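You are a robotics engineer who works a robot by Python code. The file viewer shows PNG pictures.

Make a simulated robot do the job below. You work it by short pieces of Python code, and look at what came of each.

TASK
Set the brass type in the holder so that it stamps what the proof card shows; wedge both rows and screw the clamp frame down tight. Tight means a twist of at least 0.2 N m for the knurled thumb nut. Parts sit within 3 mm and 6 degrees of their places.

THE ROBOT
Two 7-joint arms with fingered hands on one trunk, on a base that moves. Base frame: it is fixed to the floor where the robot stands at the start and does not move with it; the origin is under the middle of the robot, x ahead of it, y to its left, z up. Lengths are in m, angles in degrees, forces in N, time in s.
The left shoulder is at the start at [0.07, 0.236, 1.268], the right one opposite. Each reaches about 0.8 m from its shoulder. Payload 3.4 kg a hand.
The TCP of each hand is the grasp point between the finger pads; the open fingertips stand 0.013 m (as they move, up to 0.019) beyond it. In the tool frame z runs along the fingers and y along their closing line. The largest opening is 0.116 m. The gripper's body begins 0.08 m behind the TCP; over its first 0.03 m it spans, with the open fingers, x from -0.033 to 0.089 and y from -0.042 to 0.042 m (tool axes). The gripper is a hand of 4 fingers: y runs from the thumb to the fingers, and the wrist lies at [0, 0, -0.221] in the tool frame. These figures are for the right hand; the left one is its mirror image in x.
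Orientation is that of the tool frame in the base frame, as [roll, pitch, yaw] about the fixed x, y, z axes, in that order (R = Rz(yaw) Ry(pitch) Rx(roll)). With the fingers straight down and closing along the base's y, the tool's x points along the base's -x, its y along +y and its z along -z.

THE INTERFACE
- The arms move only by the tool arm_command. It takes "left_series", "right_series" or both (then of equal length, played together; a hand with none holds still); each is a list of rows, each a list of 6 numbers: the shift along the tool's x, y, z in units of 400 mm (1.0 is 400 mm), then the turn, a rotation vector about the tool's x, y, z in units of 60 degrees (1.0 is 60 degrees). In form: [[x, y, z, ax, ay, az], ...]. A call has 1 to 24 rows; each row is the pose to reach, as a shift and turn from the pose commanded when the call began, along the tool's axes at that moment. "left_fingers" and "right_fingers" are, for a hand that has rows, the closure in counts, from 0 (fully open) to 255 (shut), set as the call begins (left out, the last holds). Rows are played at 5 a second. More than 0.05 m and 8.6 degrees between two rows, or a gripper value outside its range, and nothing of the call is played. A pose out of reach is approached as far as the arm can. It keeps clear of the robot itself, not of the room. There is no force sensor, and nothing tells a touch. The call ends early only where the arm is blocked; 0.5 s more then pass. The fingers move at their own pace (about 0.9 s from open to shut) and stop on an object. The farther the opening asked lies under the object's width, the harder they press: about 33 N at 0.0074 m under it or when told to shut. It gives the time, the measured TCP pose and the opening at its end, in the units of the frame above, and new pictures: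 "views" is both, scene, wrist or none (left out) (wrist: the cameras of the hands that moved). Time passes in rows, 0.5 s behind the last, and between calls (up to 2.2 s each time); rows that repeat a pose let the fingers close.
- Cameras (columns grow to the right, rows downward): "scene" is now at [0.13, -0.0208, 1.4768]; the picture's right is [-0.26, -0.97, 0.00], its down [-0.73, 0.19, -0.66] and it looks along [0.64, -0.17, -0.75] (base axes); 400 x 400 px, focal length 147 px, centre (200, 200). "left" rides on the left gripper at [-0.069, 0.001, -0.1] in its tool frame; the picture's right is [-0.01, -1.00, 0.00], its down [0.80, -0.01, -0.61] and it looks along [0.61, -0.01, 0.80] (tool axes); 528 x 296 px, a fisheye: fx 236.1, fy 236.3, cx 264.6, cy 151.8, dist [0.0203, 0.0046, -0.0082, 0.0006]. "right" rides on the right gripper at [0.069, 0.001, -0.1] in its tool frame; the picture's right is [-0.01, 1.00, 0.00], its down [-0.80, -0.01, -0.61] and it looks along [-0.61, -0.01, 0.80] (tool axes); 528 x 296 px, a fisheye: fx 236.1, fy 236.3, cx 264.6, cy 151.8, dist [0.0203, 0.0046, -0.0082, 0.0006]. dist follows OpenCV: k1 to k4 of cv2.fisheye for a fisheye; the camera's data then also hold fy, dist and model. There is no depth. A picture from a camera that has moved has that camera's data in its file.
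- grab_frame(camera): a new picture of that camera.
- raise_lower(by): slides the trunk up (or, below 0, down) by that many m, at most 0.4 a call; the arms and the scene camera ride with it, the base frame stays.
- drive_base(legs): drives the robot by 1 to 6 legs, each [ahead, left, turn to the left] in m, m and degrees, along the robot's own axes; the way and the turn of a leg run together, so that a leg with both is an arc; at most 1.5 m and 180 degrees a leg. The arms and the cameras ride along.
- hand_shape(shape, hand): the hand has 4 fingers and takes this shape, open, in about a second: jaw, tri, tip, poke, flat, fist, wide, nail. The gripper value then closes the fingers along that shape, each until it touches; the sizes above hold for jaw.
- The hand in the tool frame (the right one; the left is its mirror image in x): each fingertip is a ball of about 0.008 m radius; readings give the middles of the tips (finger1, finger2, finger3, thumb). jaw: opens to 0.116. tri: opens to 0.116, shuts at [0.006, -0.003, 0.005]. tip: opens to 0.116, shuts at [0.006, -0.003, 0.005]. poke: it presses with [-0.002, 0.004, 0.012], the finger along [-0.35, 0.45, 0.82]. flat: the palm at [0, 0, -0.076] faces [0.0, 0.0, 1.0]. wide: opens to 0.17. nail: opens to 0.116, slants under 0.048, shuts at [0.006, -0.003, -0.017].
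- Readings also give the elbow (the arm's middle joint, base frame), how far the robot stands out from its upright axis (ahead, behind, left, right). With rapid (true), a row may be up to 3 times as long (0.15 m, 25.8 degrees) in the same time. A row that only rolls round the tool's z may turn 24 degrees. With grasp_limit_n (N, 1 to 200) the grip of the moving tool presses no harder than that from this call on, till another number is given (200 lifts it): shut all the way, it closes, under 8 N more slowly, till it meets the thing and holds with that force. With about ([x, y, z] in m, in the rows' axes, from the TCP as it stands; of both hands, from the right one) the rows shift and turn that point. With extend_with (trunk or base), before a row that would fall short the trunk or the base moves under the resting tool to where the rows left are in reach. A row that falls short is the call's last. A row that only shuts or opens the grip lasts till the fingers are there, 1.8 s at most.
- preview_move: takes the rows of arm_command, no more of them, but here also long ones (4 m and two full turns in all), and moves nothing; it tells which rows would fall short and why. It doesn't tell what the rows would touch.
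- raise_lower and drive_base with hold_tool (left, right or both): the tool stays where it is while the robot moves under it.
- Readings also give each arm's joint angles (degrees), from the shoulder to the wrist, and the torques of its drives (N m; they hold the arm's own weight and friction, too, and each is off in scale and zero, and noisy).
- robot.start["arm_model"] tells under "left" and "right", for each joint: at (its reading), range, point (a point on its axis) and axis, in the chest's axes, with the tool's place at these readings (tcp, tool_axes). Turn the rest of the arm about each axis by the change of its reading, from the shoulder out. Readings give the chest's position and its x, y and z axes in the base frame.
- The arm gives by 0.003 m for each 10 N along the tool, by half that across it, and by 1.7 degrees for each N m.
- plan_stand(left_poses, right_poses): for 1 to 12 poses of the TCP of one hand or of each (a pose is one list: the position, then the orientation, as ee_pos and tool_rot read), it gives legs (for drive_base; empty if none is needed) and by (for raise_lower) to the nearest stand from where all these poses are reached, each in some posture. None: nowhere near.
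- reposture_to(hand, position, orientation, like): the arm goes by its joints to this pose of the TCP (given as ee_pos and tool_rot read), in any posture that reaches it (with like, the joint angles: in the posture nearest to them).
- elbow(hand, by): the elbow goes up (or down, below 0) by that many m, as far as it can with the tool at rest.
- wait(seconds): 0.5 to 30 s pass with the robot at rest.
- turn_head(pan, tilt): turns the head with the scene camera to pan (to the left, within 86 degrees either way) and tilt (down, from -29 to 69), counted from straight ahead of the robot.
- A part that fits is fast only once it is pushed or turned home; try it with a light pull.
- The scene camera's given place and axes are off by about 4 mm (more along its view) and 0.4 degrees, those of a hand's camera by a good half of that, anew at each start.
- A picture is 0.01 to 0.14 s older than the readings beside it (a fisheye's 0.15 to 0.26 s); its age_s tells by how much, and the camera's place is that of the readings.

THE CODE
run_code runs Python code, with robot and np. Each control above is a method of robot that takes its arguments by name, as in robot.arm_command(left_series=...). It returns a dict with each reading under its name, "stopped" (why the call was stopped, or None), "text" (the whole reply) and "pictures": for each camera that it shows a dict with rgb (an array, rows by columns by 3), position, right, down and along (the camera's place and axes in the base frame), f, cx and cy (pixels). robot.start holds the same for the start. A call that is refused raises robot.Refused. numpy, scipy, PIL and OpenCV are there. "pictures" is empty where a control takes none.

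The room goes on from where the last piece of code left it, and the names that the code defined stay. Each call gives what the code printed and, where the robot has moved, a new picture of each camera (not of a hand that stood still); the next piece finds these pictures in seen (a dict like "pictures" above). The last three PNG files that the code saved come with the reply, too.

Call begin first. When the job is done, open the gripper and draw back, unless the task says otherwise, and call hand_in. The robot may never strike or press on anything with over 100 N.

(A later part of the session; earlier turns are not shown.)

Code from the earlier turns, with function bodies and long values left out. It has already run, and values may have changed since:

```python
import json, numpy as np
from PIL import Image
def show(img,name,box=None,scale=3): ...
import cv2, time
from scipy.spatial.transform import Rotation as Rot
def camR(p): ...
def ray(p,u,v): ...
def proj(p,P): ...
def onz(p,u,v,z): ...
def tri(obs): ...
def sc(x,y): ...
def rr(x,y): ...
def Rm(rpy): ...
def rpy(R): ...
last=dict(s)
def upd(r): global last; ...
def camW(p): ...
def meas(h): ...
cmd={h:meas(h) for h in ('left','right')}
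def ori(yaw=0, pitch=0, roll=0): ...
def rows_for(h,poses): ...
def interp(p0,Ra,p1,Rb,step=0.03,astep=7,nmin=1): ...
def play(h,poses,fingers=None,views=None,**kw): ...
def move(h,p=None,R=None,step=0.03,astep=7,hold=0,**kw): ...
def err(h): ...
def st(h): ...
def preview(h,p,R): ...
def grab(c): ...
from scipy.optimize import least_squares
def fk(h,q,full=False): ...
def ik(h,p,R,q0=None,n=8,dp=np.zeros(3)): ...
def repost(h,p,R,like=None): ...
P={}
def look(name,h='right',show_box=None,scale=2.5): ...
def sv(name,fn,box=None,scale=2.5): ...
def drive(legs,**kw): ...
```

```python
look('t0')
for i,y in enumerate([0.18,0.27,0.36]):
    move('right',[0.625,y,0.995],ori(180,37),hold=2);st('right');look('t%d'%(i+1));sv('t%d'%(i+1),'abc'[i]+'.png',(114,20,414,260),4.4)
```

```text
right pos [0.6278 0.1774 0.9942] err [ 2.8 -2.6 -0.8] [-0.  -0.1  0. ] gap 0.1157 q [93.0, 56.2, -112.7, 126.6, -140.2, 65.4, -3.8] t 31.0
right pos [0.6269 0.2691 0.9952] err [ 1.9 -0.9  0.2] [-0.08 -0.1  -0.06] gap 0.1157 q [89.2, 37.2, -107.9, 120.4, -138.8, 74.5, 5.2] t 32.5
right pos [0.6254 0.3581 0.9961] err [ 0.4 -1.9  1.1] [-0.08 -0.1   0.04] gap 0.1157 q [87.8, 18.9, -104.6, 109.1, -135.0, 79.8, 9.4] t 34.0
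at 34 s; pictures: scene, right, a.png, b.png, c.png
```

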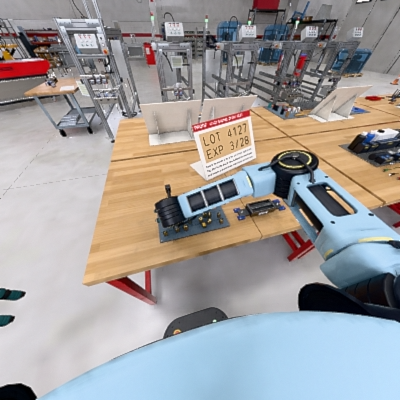

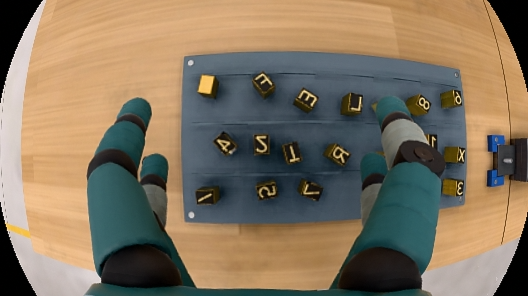

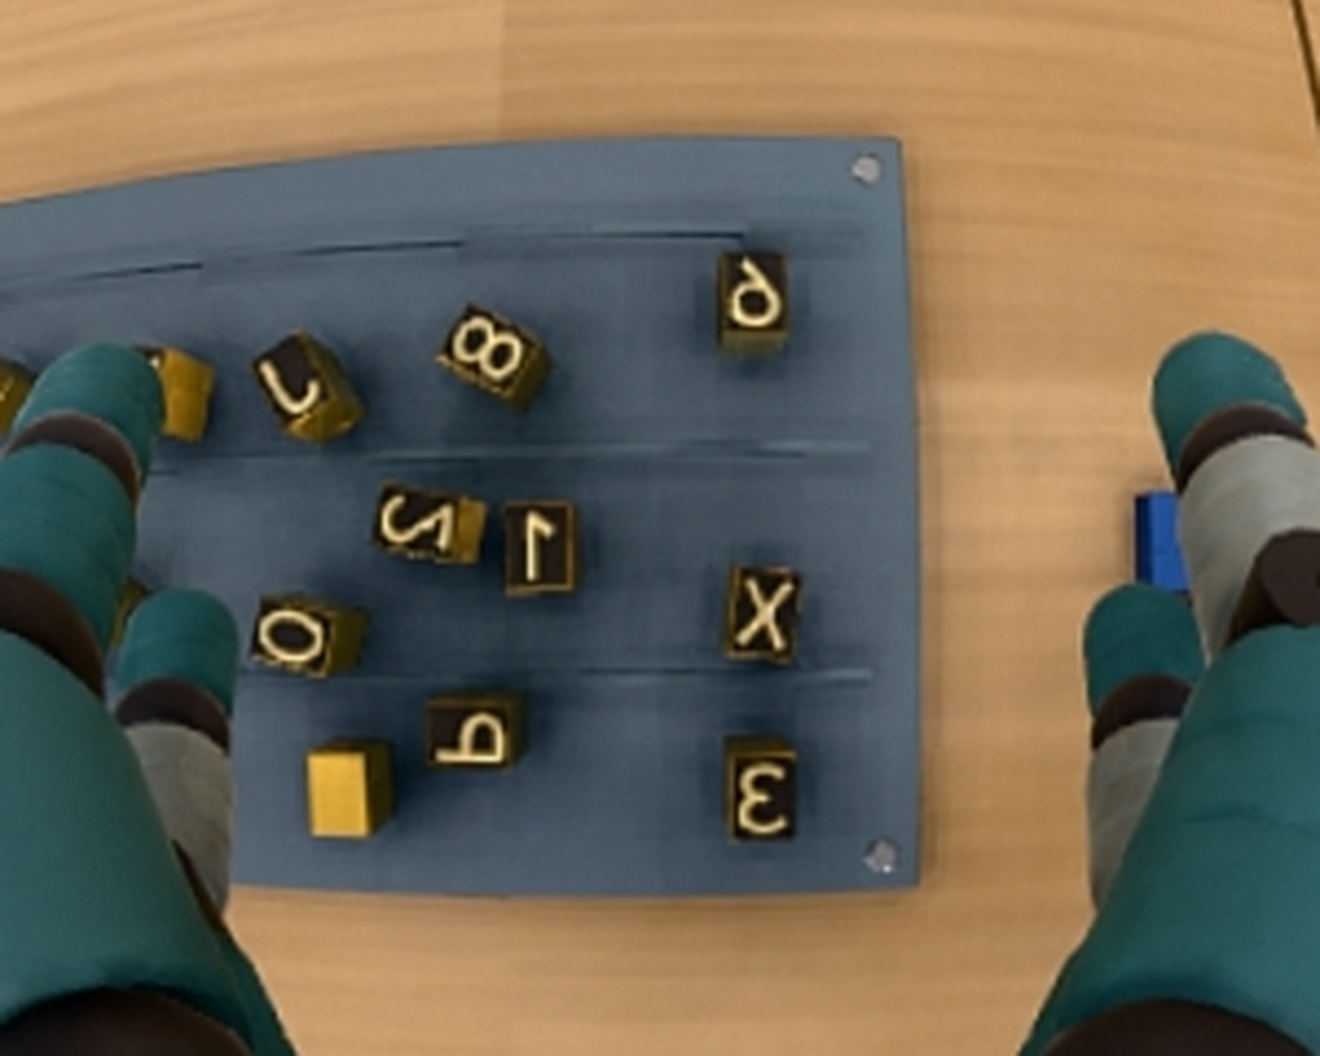

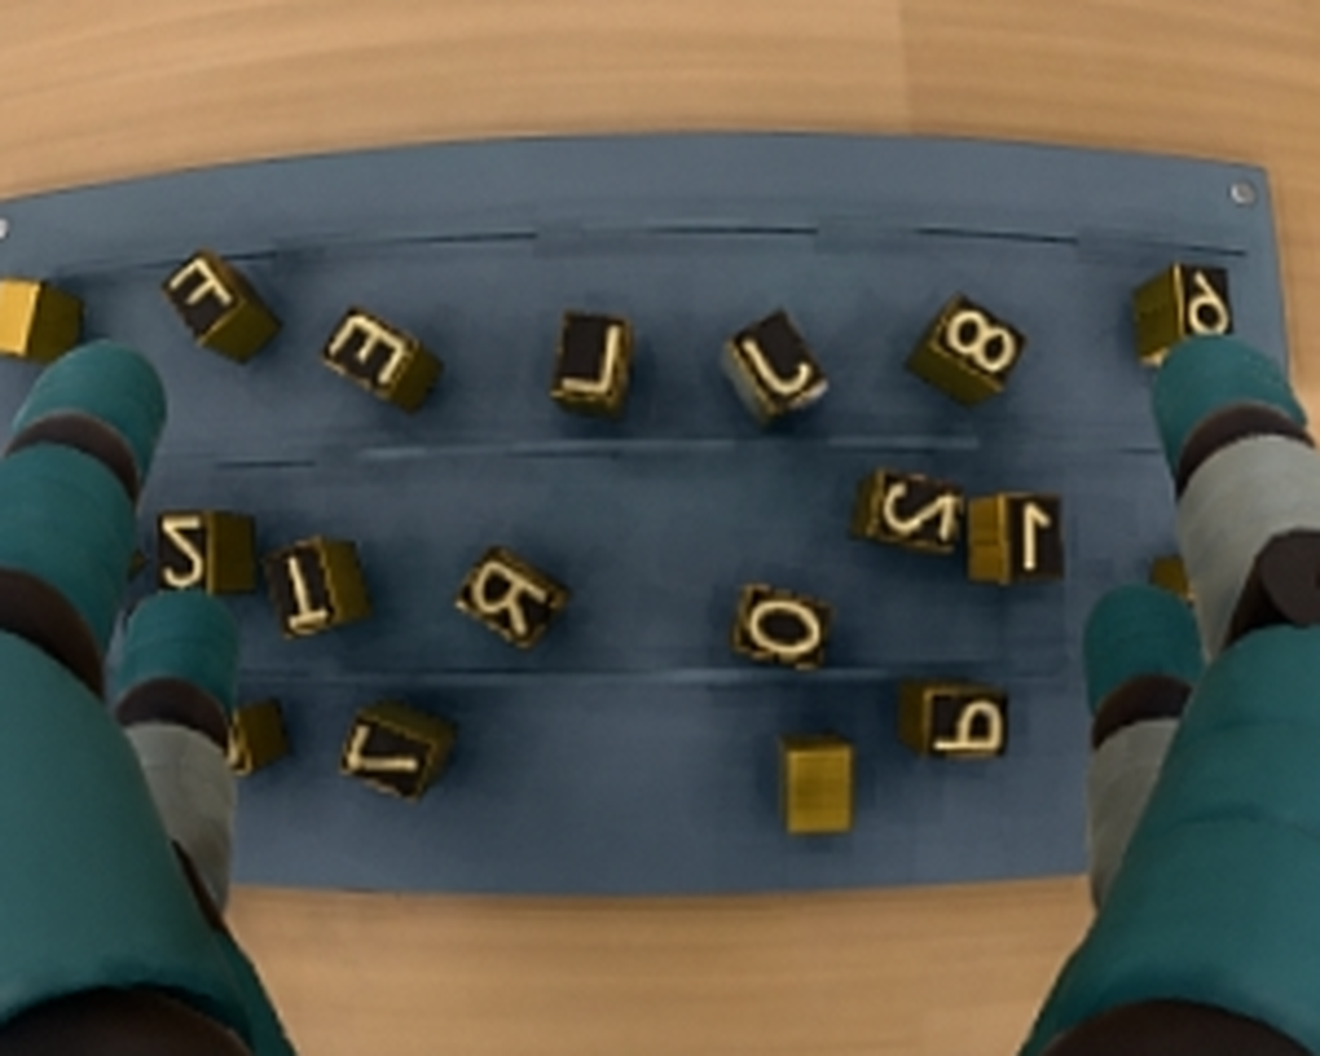

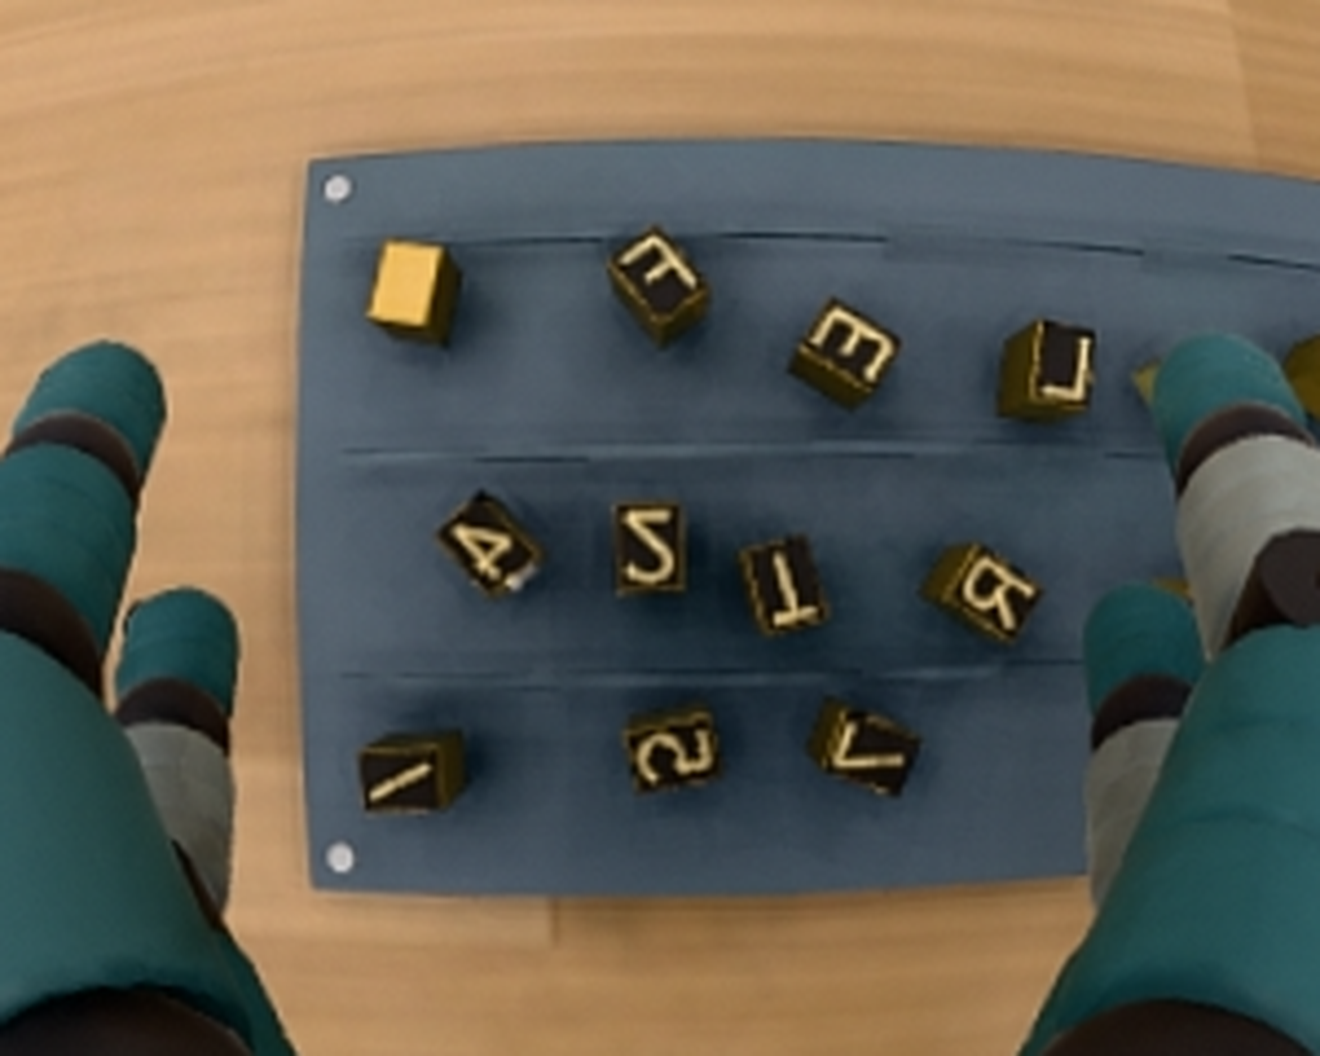

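```python
def look(name,h='right'):
    p=grab(h); p['tool']=meas(h); p['tips']=np.array(last[h+'_fingertips']); P[name]=p; return p
views=[('u1',[0.60,0.33,1.0],ori(180,0)),('u2',[0.61,0.21,1.0],ori(180,0)),('u3',[0.62,0.20,1.0],ori(90,0)),('u4',[0.62,0.30,1.0],ori(90,0)),
       ('u5',[0.62,0.27,1.05],ori(110,20)),('u6',[0.64,0.32,1.0],ori(20,0)),('u7',[0.64,0.22,1.0],ori(20,0))]
for n,p,R in views:
    move('right',p,R,hold=2);st('right');look(n)
def mosaic(names,fn,box=(114,0,414,200),scale=2.2,cols=2):
    ims=[Image.fromarray(P[n]['rgb']).crop(box) for n in names]
    ims=[i.resize((int(i.width*scale),int(i.height*scale)),Image.LANCZOS) for i in ims]
    w,hh=ims[0].size;rws=(len(ims)+cols-1)//cols
    M=Image.new('RGB',(w*cols,hh*rws))
    for i,im in enumerate(ims): M.paste(im,((i%cols)*w,(i//cols)*hh))
    M.save(fn)
mosaic(['u1','u2'],'a.png',(114,0,414,150),4.4,1);mosaic(['u3','u4'],'b.png',(114,0,414,150),4.4,1);mosaic(['u6','u7'],'c.png',(114,0,414,150),4.4,1)
```

```text
right pos [0.6016 0.328  0.9998] err [ 1.6 -2.  -0.2] [ 0.4 -0.3  0.1] gap 0.1157 q [86.0, 21.2, -92.9, 90.4, -93.9, 85.3, -20.6] t 35.7
right pos [0.6104 0.2065 0.9997] err [ 0.4 -3.5 -0.3] [-0.  -0.   0.2] gap 0.1157 q [85.5, 41.3, -93.3, 99.2, -94.5, 84.3, -31.8] t 37.3
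right pos [0.6208 0.1995 1.0013] err [ 0.8 -0.5  1.3] [-0.1  0.1 -0.1] gap 0.1157 q [84.1, 41.2, -91.2, 96.3, -94.9, 85.4, 55.5] t 40.5
right pos [0.6228 0.299  1.0007] err [ 2.8 -1.   0.7] [-0.1  0.   0. ] gap 0.1157 q [83.8, 24.2, -90.7, 87.7, -95.5, 86.5, 63.7] t 42.0
right pos [0.6235 0.2705 1.0517] err [3.5 0.5 1.7] [-0.13  0.05 -0.23] gap 0.1157 q [93.4, 18.7, -96.1, 89.7, -99.5, 100.5, 50.4] t 43.7
right pos [0.642  0.3175 1.0014] err [ 2.  -2.5  1.4] [-0.19 -0.07  0.1 ] gap 0.1157 q [82.1, 18.1, -88.7, 79.1, -97.3, 87.3, 131.0] t 47.1
right pos [0.6375 0.2185 0.9991] err [-2.5 -1.5 -0.9] [-0.06 -0.13  0.1 ] gap 0.1157 q [81.5, 35.8, -88.1, 90.3, -97.0, 86.8, 124.4] t 48.7
at 49 s; pictures: scene, right, a.png, b.png, c.png
```

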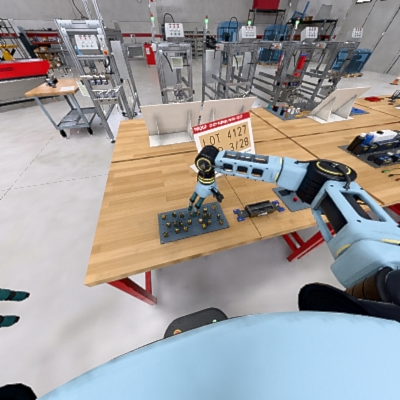

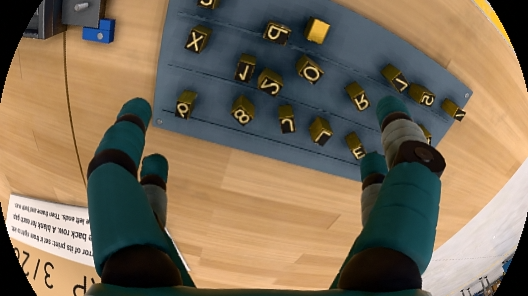

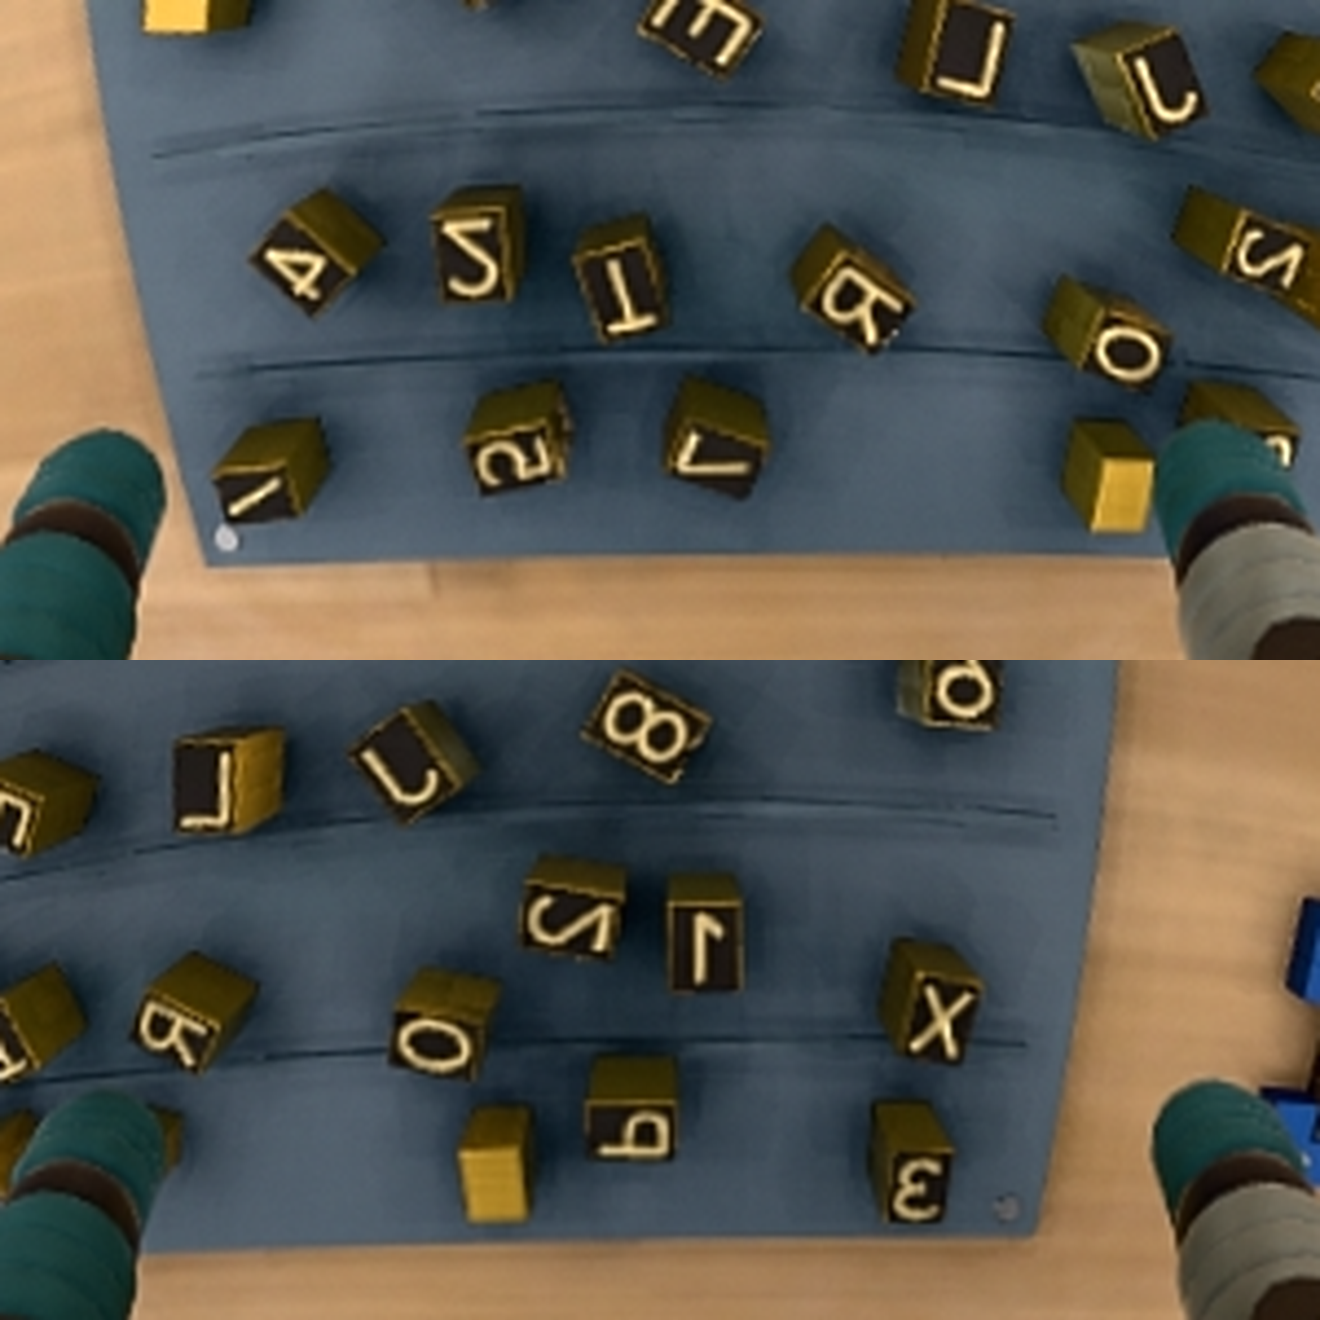

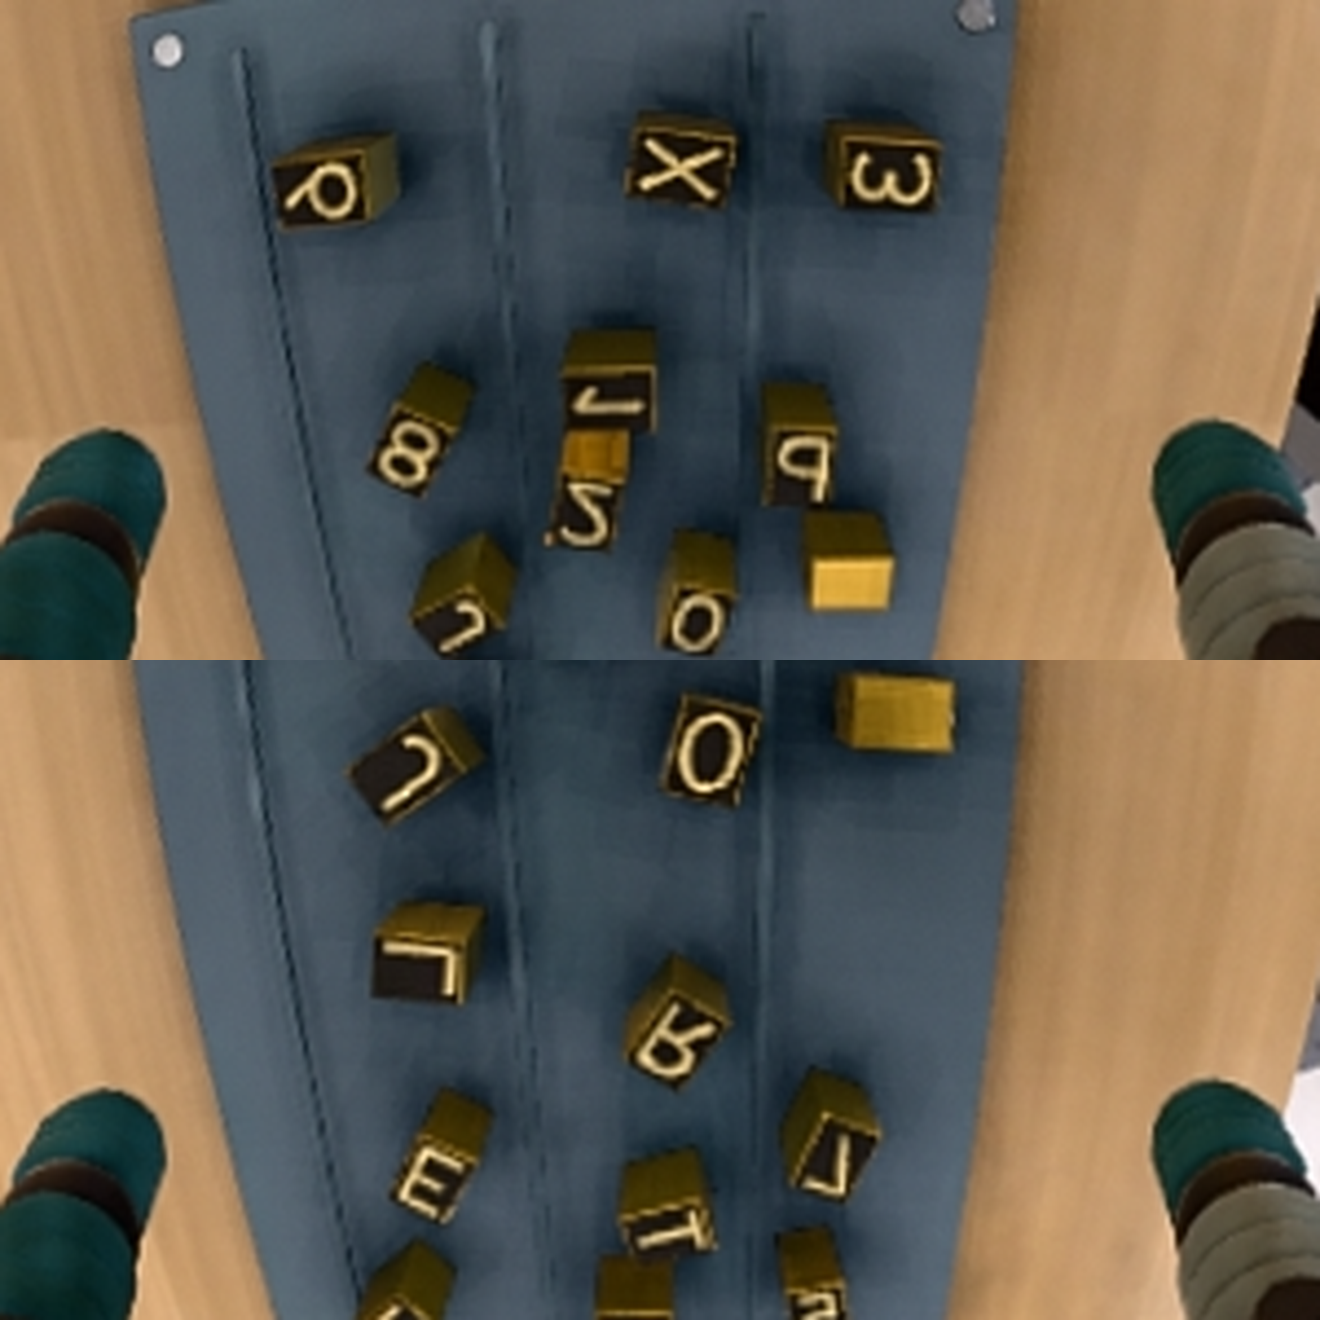

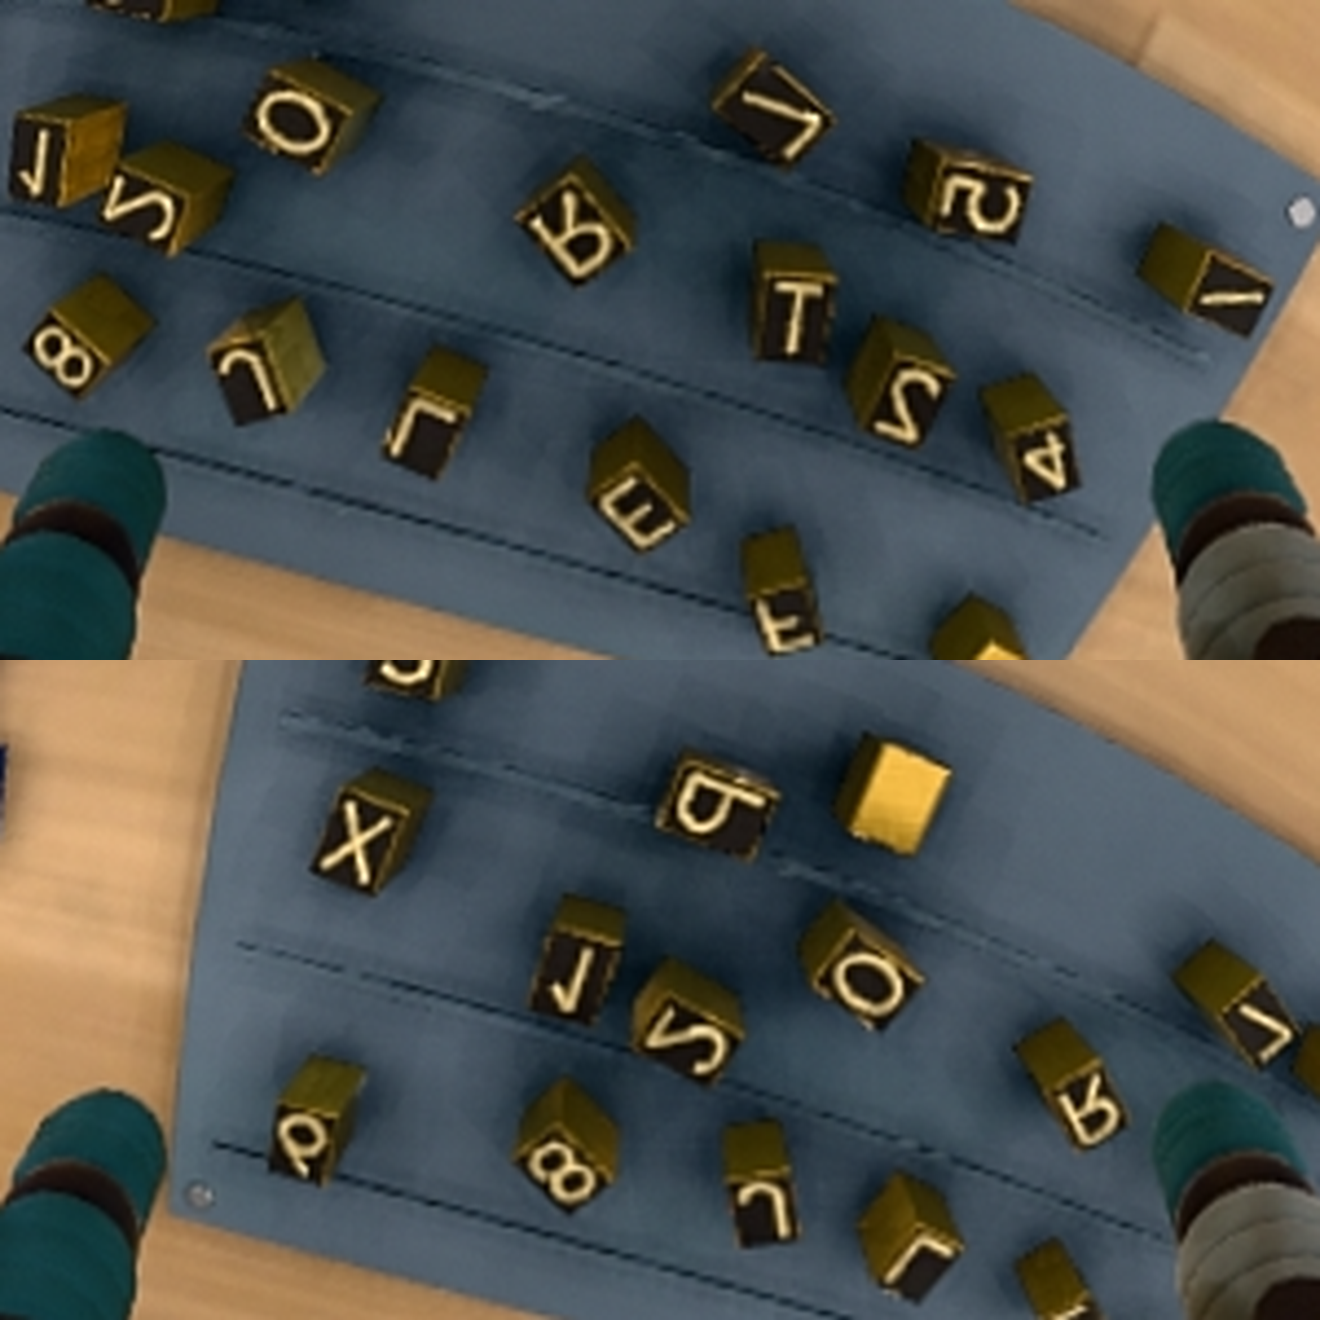

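```python
def c44(n,x,y,ox=114,oy=20,sc=4.4): return (P[n],ox+x/sc-.5,oy+y/sc-.5)
print('X',tri([c44('t1',765,613),c44('u2',942,1020-660,oy=0),c44('u3',680,170,oy=0),c44('u7',356,845-660,oy=0)]))
print('O',tri([c44('t1',290,637),c44('t2',783,628),c44('u2',433,1045-660,oy=0),c44('u4',710,753-660,oy=0),c44('u6',293,123,oy=0)]))
print('screw',tri([c44('t1',866,168),c44('t2',1242,192),c44('u3',167,50,oy=0),c44('u7',201,1195-660,oy=0)]))
def ortho(p,c,z,size=(0.03,0.03),res=0.00025,yaw=0):
    # picture up = +X(W) rotated by yaw, right = -Y
    nx=int(round(size[0]/res));ny=int(round(size[1]/res))
    a=-(np.arange(nx)-(nx-1)/2)*res;b=-(np.arange(ny)-(ny-1)/2)*res
    A,B=np.meshgrid(a,b,indexing='ij');cy,sy=np.cos(np.radians(yaw)),np.sin(np.radians(yaw))
    G=np.stack([c[0]+A*cy-B*sy,c[1]+A*sy+B*cy,np.full_like(A,z)],-1)
    uv=proj(p,G).astype(np.float32)
    return cv2.remap(p['rgb'],uv[...,0],uv[...,1],cv2.INTER_CUBIC)
Image.fromarray(np.vstack([ortho(P[n],(0.63,0.27),0.942,(0.16,0.32)) for n in ('t2',)])).save('a.png')
```

```text
X (array([0.6177, 0.1598, 0.9315]), [array([ 0.9, -1.9]), array([0.4, 0.1]), array([1.4, 0.7]), array([ 0.9, -0.5])])
O (array([0.613 , 0.2464, 0.935 ]), [array([ 0.6, -1.1]), array([ 1.7, -1.9]), array([1.4, 1.9]), array([1.9, 1.8]), array([2. , 0.9])])
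screw (array([0.7111, 0.1334, 0.9069]), [array([ 1.5, -0.9]), array([-0.6, -0.9]), array([1.9, 1. ]), array([-0.4, -0.3])])
at 49 s; pictures: a.png
```

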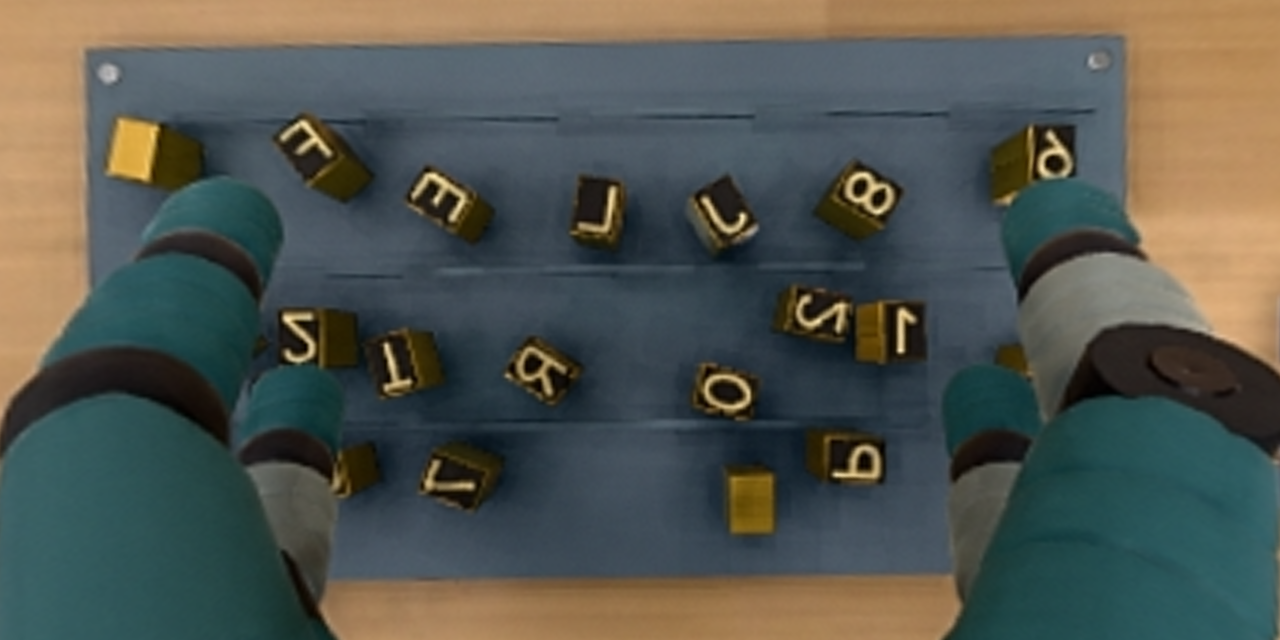

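```python
ZT=0.933
init={'6':('t1',755,293),'8':('t1',488,348),'J':('t2',775,355),'2b':('t1',412,520),'1':('t1',540,548),'X':('t1',765,613),'O':('t2',783,628),'P':('t1',468,738),'3':('t1',762,797),
'L':('t2',590,357),'E':('t3',853,342),'F':('t3',655,272),'R':('t2',505,595),'T':('t3',788,590),'2a':('t3',648,545),'4':('t3',483,548),'/':('t3',398,782),'5':('t3',672,757),'7':('t3',870,757)}
G0={k:onz(*c44(*v),ZT) for k,v in init.items()}
CAL={'right':np.zeros(6),'left':np.zeros(6)}
def corr(p,x):
    q=dict(p);R=camR(p);U,_,Vt=np.linalg.svd(R);R=U@Vt
    q['position']=p['position']+R@(x[:3]/1000);R2=R@Rot.from_rotvec(x[3:6],degrees=True).as_matrix()
    q['right'],q['down'],q['along']=R2.T;return q
def gray(im): return (im[...,2].astype(np.float32)*0.6+im[...,1].astype(np.float32)*0.4)
def subpix(m):
    _,mx,_,(j,i)=cv2.minMaxLoc(m)
    di=dj=0
    if 0<i<m.shape[0]-1: di=0.5*(m[i-1,j]-m[i+1,j])/(m[i-1,j]-2*m[i,j]+m[i+1,j])
    if 0<j<m.shape[1]-1: dj=0.5*(m[i,j-1]-m[i,j+1])/(m[i,j-1]-2*m[i,j]+m[i,j+1])
    return i+di-(m.shape[0]-1)/2,j+dj-(m.shape[1]-1)/2,mx
names=['t0','t1','t2','t3','u1','u2','u3','u4','u5','u6','u7']
def collect(cams,G):
    obs=[]
    for k,g in G.items():
        T=gray(ortho(cams[init[k][0]],g,g[2],(0.015,0.015)))
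        for n in names:
            uv=proj(cams[n],g)
            if not(15<uv[0]<513 and 12<uv[1]<284): continue
            I=gray(ortho(cams[n],g,g[2],(0.025,0.025)))
            di,dj,mx=subpix(cv2.matchTemplate(I,T,cv2.TM_CCOEFF_NORMED))
            if mx>0.75: obs.append((k,n,proj(cams[n],g+np.array([-di*.00025,-dj*.00025,0])),mx))
    return obs
def BA(obs,G,sp=0.4,sr=0.08):
    ks=list(G);
    def un(x):
        cams={n:corr(P[n],x[:6]+x[7+2*len(ks)+6*i:7+2*len(ks)+6*i+6]) for i,n in enumerate(names)}
        GG={k:np.r_[G[k][:2]+x[7+2*i:9+2*i]/1000,ZT+x[6]/1000] for i,k in enumerate(ks)}
        return cams,GG
    def f(x):
        cams,GG=un(x)
        r=np.concatenate([(proj(cams[n],GG[k])-uv)/0.25 for k,n,uv,_ in obs])
        return np.r_[r,x[:3]/3,x[3:6]/0.3,(x[7+2*len(ks):].reshape(-1,6)/([sp]*3+[sr]*3)).ravel()]
    o=least_squares(f,np.zeros(7+2*len(ks)+6*len(names)),loss='soft_l1',max_nfev=15)
    cov=np.linalg.inv(o.jac.T@o.jac)
    print('n',len(obs),'rms px',np.sqrt(np.mean(o.fun[:2*len(obs)]**2))*.25,'cal',o.x[:7],'sd',np.sqrt(np.diag(cov))[:7])
    print(np.round(o.x[7+2*len(ks):].reshape(-1,6),2))
    return o.x,*un(o.x)
obs=collect({n:P[n] for n in names},G0)
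x,cams,G1=BA(obs,G0)
obs=collect(cams,G1)
x,cams,G1=BA(obs,G1)
```

```text
n 164 rms px 0.08306593514320948 cal [ 2.1157 -1.9701  2.8952 -0.1523 -0.1044 -0.2926 -2.1488] sd [0.3208 0.4419 0.7989 0.0806 0.0692 0.1169 0.7653]
[[ 0.46  0.48  0.16 -0.23  0.03  0.05]
 [-0.48  0.01 -0.17  0.01 -0.05 -0.03]
 [-0.42 -0.09  0.08  0.01 -0.05  0.  ]
 [ 0.6  -0.15  0.29  0.02 -0.02 -0.01]
 [-1.19 -0.15 -0.33  0.07  0.03  0.04]
 [ 0.2   0.27 -0.6  -0.03 -0.15  0.04]
 [ 0.07 -0.01  0.53  0.    0.19 -0.7 ]
 [-0.36  0.24 -0.16 -0.05  0.   -0.06]
 [-0.04 -0.21  0.37  0.04  0.06 -0.03]
 [-0.12  0.12  0.14 -0.01 -0.01  0.02]
 [-1.91 -0.03 -0.26  0.01 -0.04  0.04]]
n 166 rms px 0.07980555839651894 cal [ 1.7645 -1.6735  2.6777 -0.1602 -0.1069 -0.2757 -1.6958] sd [0.338  0.4623 0.8416 0.0756 0.0709 0.1205 0.8302]
[[ 0.49  0.45  0.19 -0.21  0.03  0.06]
 [-0.38 -0.16 -0.26  0.02 -0.05 -0.03]
 [-0.3  -0.28  0.03  0.02 -0.04 -0.  ]
 [ 0.88 -0.39  0.22  0.02 -0.03 -0.01]
 [-0.95 -0.16 -0.28  0.08  0.02  0.03]
 [ 0.26  0.27 -0.62 -0.04 -0.13  0.05]
 [-0.05  0.07  0.49 -0.03  0.37 -0.66]
 [-0.05  0.3  -0.06 -0.04  0.04 -0.05]
 [ 0.26 -0.21  0.47  0.05  0.07 -0.02]
 [ 0.41  0.01  0.12 -0.01 -0.02  0.02]
 [-1.35 -0.17 -0.26  0.01 -0.03  0.04]]
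at 49 s; pictures: none, as the robot has not moved
```

```python
def look(name,h='right',w=0.6):
    if w: upd(robot.wait(seconds=w))
    p=grab(h); p['tool']=meas(h); p['tips']=np.array(last[h+'_fingertips']); P[name]=p; return p
views=[('v0',[0.64,0.22,1.0],ori(20,0)),('v1',[0.65,0.30,1.0],ori(20,-15)),('v2',[0.63,0.28,1.08],ori(50,10)),('v3',[0.63,0.25,1.0],ori(90,15)),('v4',[0.62,0.22,0.98],ori(120,0)),
       ('v5',[0.62,0.30,1.0],ori(180,0,15)),('v6',[0.62,0.25,1.0],ori(180,0,-15)),('v7',[0.62,0.27,1.1],ori(180,37)),('v8',[0.62,0.27,0.99],ori(220,20)),('v9',[0.62,0.27,0.99],ori(270,0)),('v10',[0.62,0.27,0.99],ori(310,0)),('v11',[0.62,0.27,0.99],ori(225,-5)),('v12',[0.62,0.23,0.97],ori(180,10))]
for n,p,R in views:
    move('right',p,R);look(n);st('right')
names=[v[0] for v in views]+['t1','t2','t3']
cams0={n:corr(P[n],x[:6]) for n in names}
obs=collect(cams0,G1)
x,cams,G2=BA(obs,G1)
```

```text
right pos [0.6374 0.2184 0.9991] err [-2.6 -1.6 -0.9] [-0.03  0.09  0.2 ] gap 0.1157 q [81.5, 35.7, -88.1, 90.3, -97.0, 86.9, 124.5] t 49.5
right pos [0.6512 0.2994 1.0008] err [ 1.2 -0.6  0.8] [0.18 0.07 0.15] gap 0.1157 q [83.0, 30.1, -90.9, 96.5, -107.6, 76.0, 138.4] t 51.3
right pos [0.6301 0.2793 1.08  ] err [ 0.1 -0.7  0. ] [0.13 0.15 0.17] gap 0.1157 q [92.5, 18.7, -88.1, 76.8, -86.7, 102.8, 98.3] t 53.7
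right pos [0.6324 0.248  0.9996] err [ 2.4 -2.  -0.4] [ 0.    0.19 -0.25] gap 0.1157 q [87.8, 21.2, -96.7, 83.4, -98.0, 95.7, 62.7] t 56.1
right pos [0.6213 0.2185 0.9796] err [ 1.3 -1.5 -0.4] [-0.07 -0.27  0.  ] gap 0.1157 q [83.8, 37.8, -93.7, 94.8, -96.0, 82.7, 27.7] t 58.7
right pos [0.6203 0.2983 1.0006] err [ 0.3 -1.7  0.6] [ 0.2 -0.1  0.1] gap 0.1157 q [88.7, 13.1, -97.9, 79.8, -95.8, 95.3, -23.1] t 61.7
right pos [0.6202 0.2485 0.9999] err [ 0.2 -1.5 -0.1] [ 0.  -0.3  0.2] gap 0.1157 q [82.0, 42.7, -89.7, 97.3, -87.9, 73.2, -37.1] t 63.9
right pos [0.6198 0.2689 1.0993] err [-0.2 -1.1 -0.7] [ 0.24  0.1  -0.02] gap 0.1157 q [94.9, 40.5, -93.4, 125.0, -124.0, 84.5, -3.0] t 66.2
right pos [0.6213 0.2689 0.989 ] err [ 1.3 -1.1 -1. ] [ 0.14 -0.02  0.03] gap 0.1157 q [86.2, 43.8, -98.7, 110.0, -106.7, 62.4, -59.7] t 68.8
right pos [0.6191 0.2699 0.9898] err [-0.9 -0.1 -0.2] [-0.2 -0.1  0.1] gap 0.1157 q [90.4, 28.8, -100.7, 91.4, -90.0, 79.5, -117.5] t 71.5
right pos [0.6195 0.2679 0.9896] err [-0.5 -2.1 -0.4] [-0.13  0.15 -0.1 ] gap 0.1157 q [89.9, 29.0, -100.1, 91.3, -90.3, 80.0, -157.6] t 73.8
right pos [0.6202 0.2683 0.9883] err [ 0.2 -1.7 -1.7] [-0.07 -0.07 -0.09] gap 0.1157 q [90.2, 24.7, -100.9, 85.7, -87.8, 83.9, -74.3] t 77.6
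right pos [0.6209 0.2288 0.9707] err [ 0.9 -1.2  0.7] [ 0.  -0.2  0.2] gap 0.1157 q [89.5, 39.2, -104.1, 103.9, -103.6, 72.0, -22.2] t 80.2
n 236 rms px 0.06937066685164636 cal [ 1.3529 -2.6114  3.6494 -0.2607 -0.1837 -0.1157 -3.6695] sd [0.2255 0.3496 0.6171 0.0538 0.0637 0.1044 0.581 ]
[[-0.28  0.12 -0.02 -0.01 -0.05  0.03]
 [ 0.62 -0.68 -0.26  0.07 -0.03  0.01]
 [ 0.31  0.29  0.16 -0.05  0.03  0.01]
 [ 0.27 -0.23 -0.21  0.01  0.1  -0.06]
 [-0.3   0.08  1.58 -0.02  0.05 -0.11]
 [-0.5   0.53 -1.18 -0.02  0.   -0.03]
 [-0.02 -0.    0.25 -0.01 -0.02  0.01]
 [ 0.09  0.02 -0.37  0.    0.01 -0.02]
 [ 0.03  0.29  0.72 -0.05  0.02 -0.02]
 [-0.15 -0.04  0.42  0.01 -0.03  0.01]
 [-0.37  0.19  0.24 -0.03 -0.02 -0.  ]
 [ 0.74  0.06 -0.3  -0.01  0.04  0.06]
 [-0.15 -0.36 -0.28  0.02 -0.08  0.01]
 [ 0.01  0.12 -0.16  0.01  0.01  0.  ]
 [-0.23 -0.23  0.02  0.03 -0.03  0.03]
 [ 0.45 -0.57  0.14  0.05 -0.01  0.02]]
at 80 s; pictures: scene, right
```

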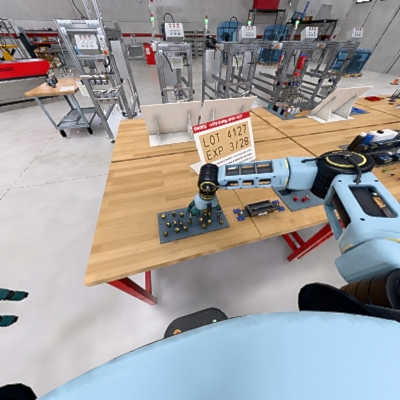

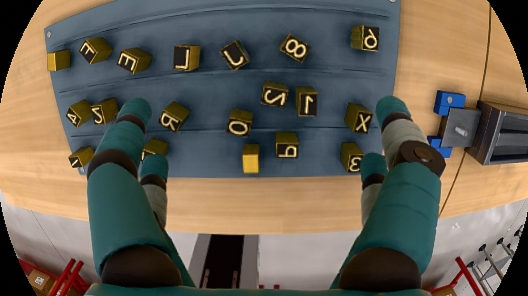

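```python
CAL['right']=x[:6].copy(); camsT=cams; GT=G2
def C(n,h='right'): return corr(P[n],CAL[h])
move('right',[0.60,0.2,1.03],ori(180,10))
views=[('k0',[0.605,-0.05,1.03],ori(180,37)),('k1',[0.605,-0.05,0.99],ori(180,37)),('k2',[0.57,-0.05,0.99],ori(180,0)),('k3',[0.605,-0.02,0.99],ori(90,0)),('k4',[0.605,-0.05,0.99],ori(90,20)),('k5',[0.61,-0.05,0.99],ori(30,0))]
for n,p,R in views:
    print(preview('right',p,R).split('\n')[0]);move('right',p,R);look(n);st('right')
mosaic(['k1','k2'],'a.png',(114,20,414,190),4.4,1);mosaic(['k3','k4'],'b.png',(184,0,344,260),4.2,2);mosaic(['k5'],'c.png',(114,0,414,220),4.4,1)
```

```text
every row is in reach
right pos [ 0.6044 -0.0509  1.0316] err [-0.6 -0.9  1.6] [-0.08 -0.1   0.24] gap 0.1157 q [91.3, 98.6, -103.2, 122.9, -116.8, 47.4, -56.0] t 85.6
every row is in reach
right pos [ 0.6054 -0.0518  0.9896] err [ 0.4 -1.8 -0.4] [ 0.  -0.1  0.3] gap 0.1157 q [86.9, 96.3, -107.0, 120.3, -123.6, 40.7, -51.1] t 87.0
every row is in reach
right pos [ 0.5708 -0.0525  0.9903] err [ 0.8 -2.5  0.3] [-0.  0.  0.] gap 0.1157 q [91.9, 78.8, -102.5, 101.0, -91.8, 79.4, -67.6] t 89.5
every row is in reach
right pos [ 0.6067 -0.0217  0.9896] err [ 1.7 -1.7 -0.4] [-0.2 -0.1  0. ] gap 0.1157 q [89.2, 69.4, -100.8, 94.7, -91.4, 78.5, 25.6] t 93.3
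every row is in reach
right pos [ 0.6056 -0.0502  0.9911] err [ 0.6 -0.2  1.1] [-0.1  -0.09  0.13] gap 0.1157 q [93.1, 64.7, -107.7, 98.4, -107.7, 86.4, 36.3] t 95.0
every row is in reach
right pos [ 0.61   -0.0512  0.9902] err [ 0.  -1.2  0.2] [ 0.04  0.14 -0.  ] gap 0.1157 q [87.6, 70.5, -98.6, 89.9, -90.8, 79.2, 79.4] t 97.9
at 98 s; pictures: scene, right, a.png, b.png, c.png
```

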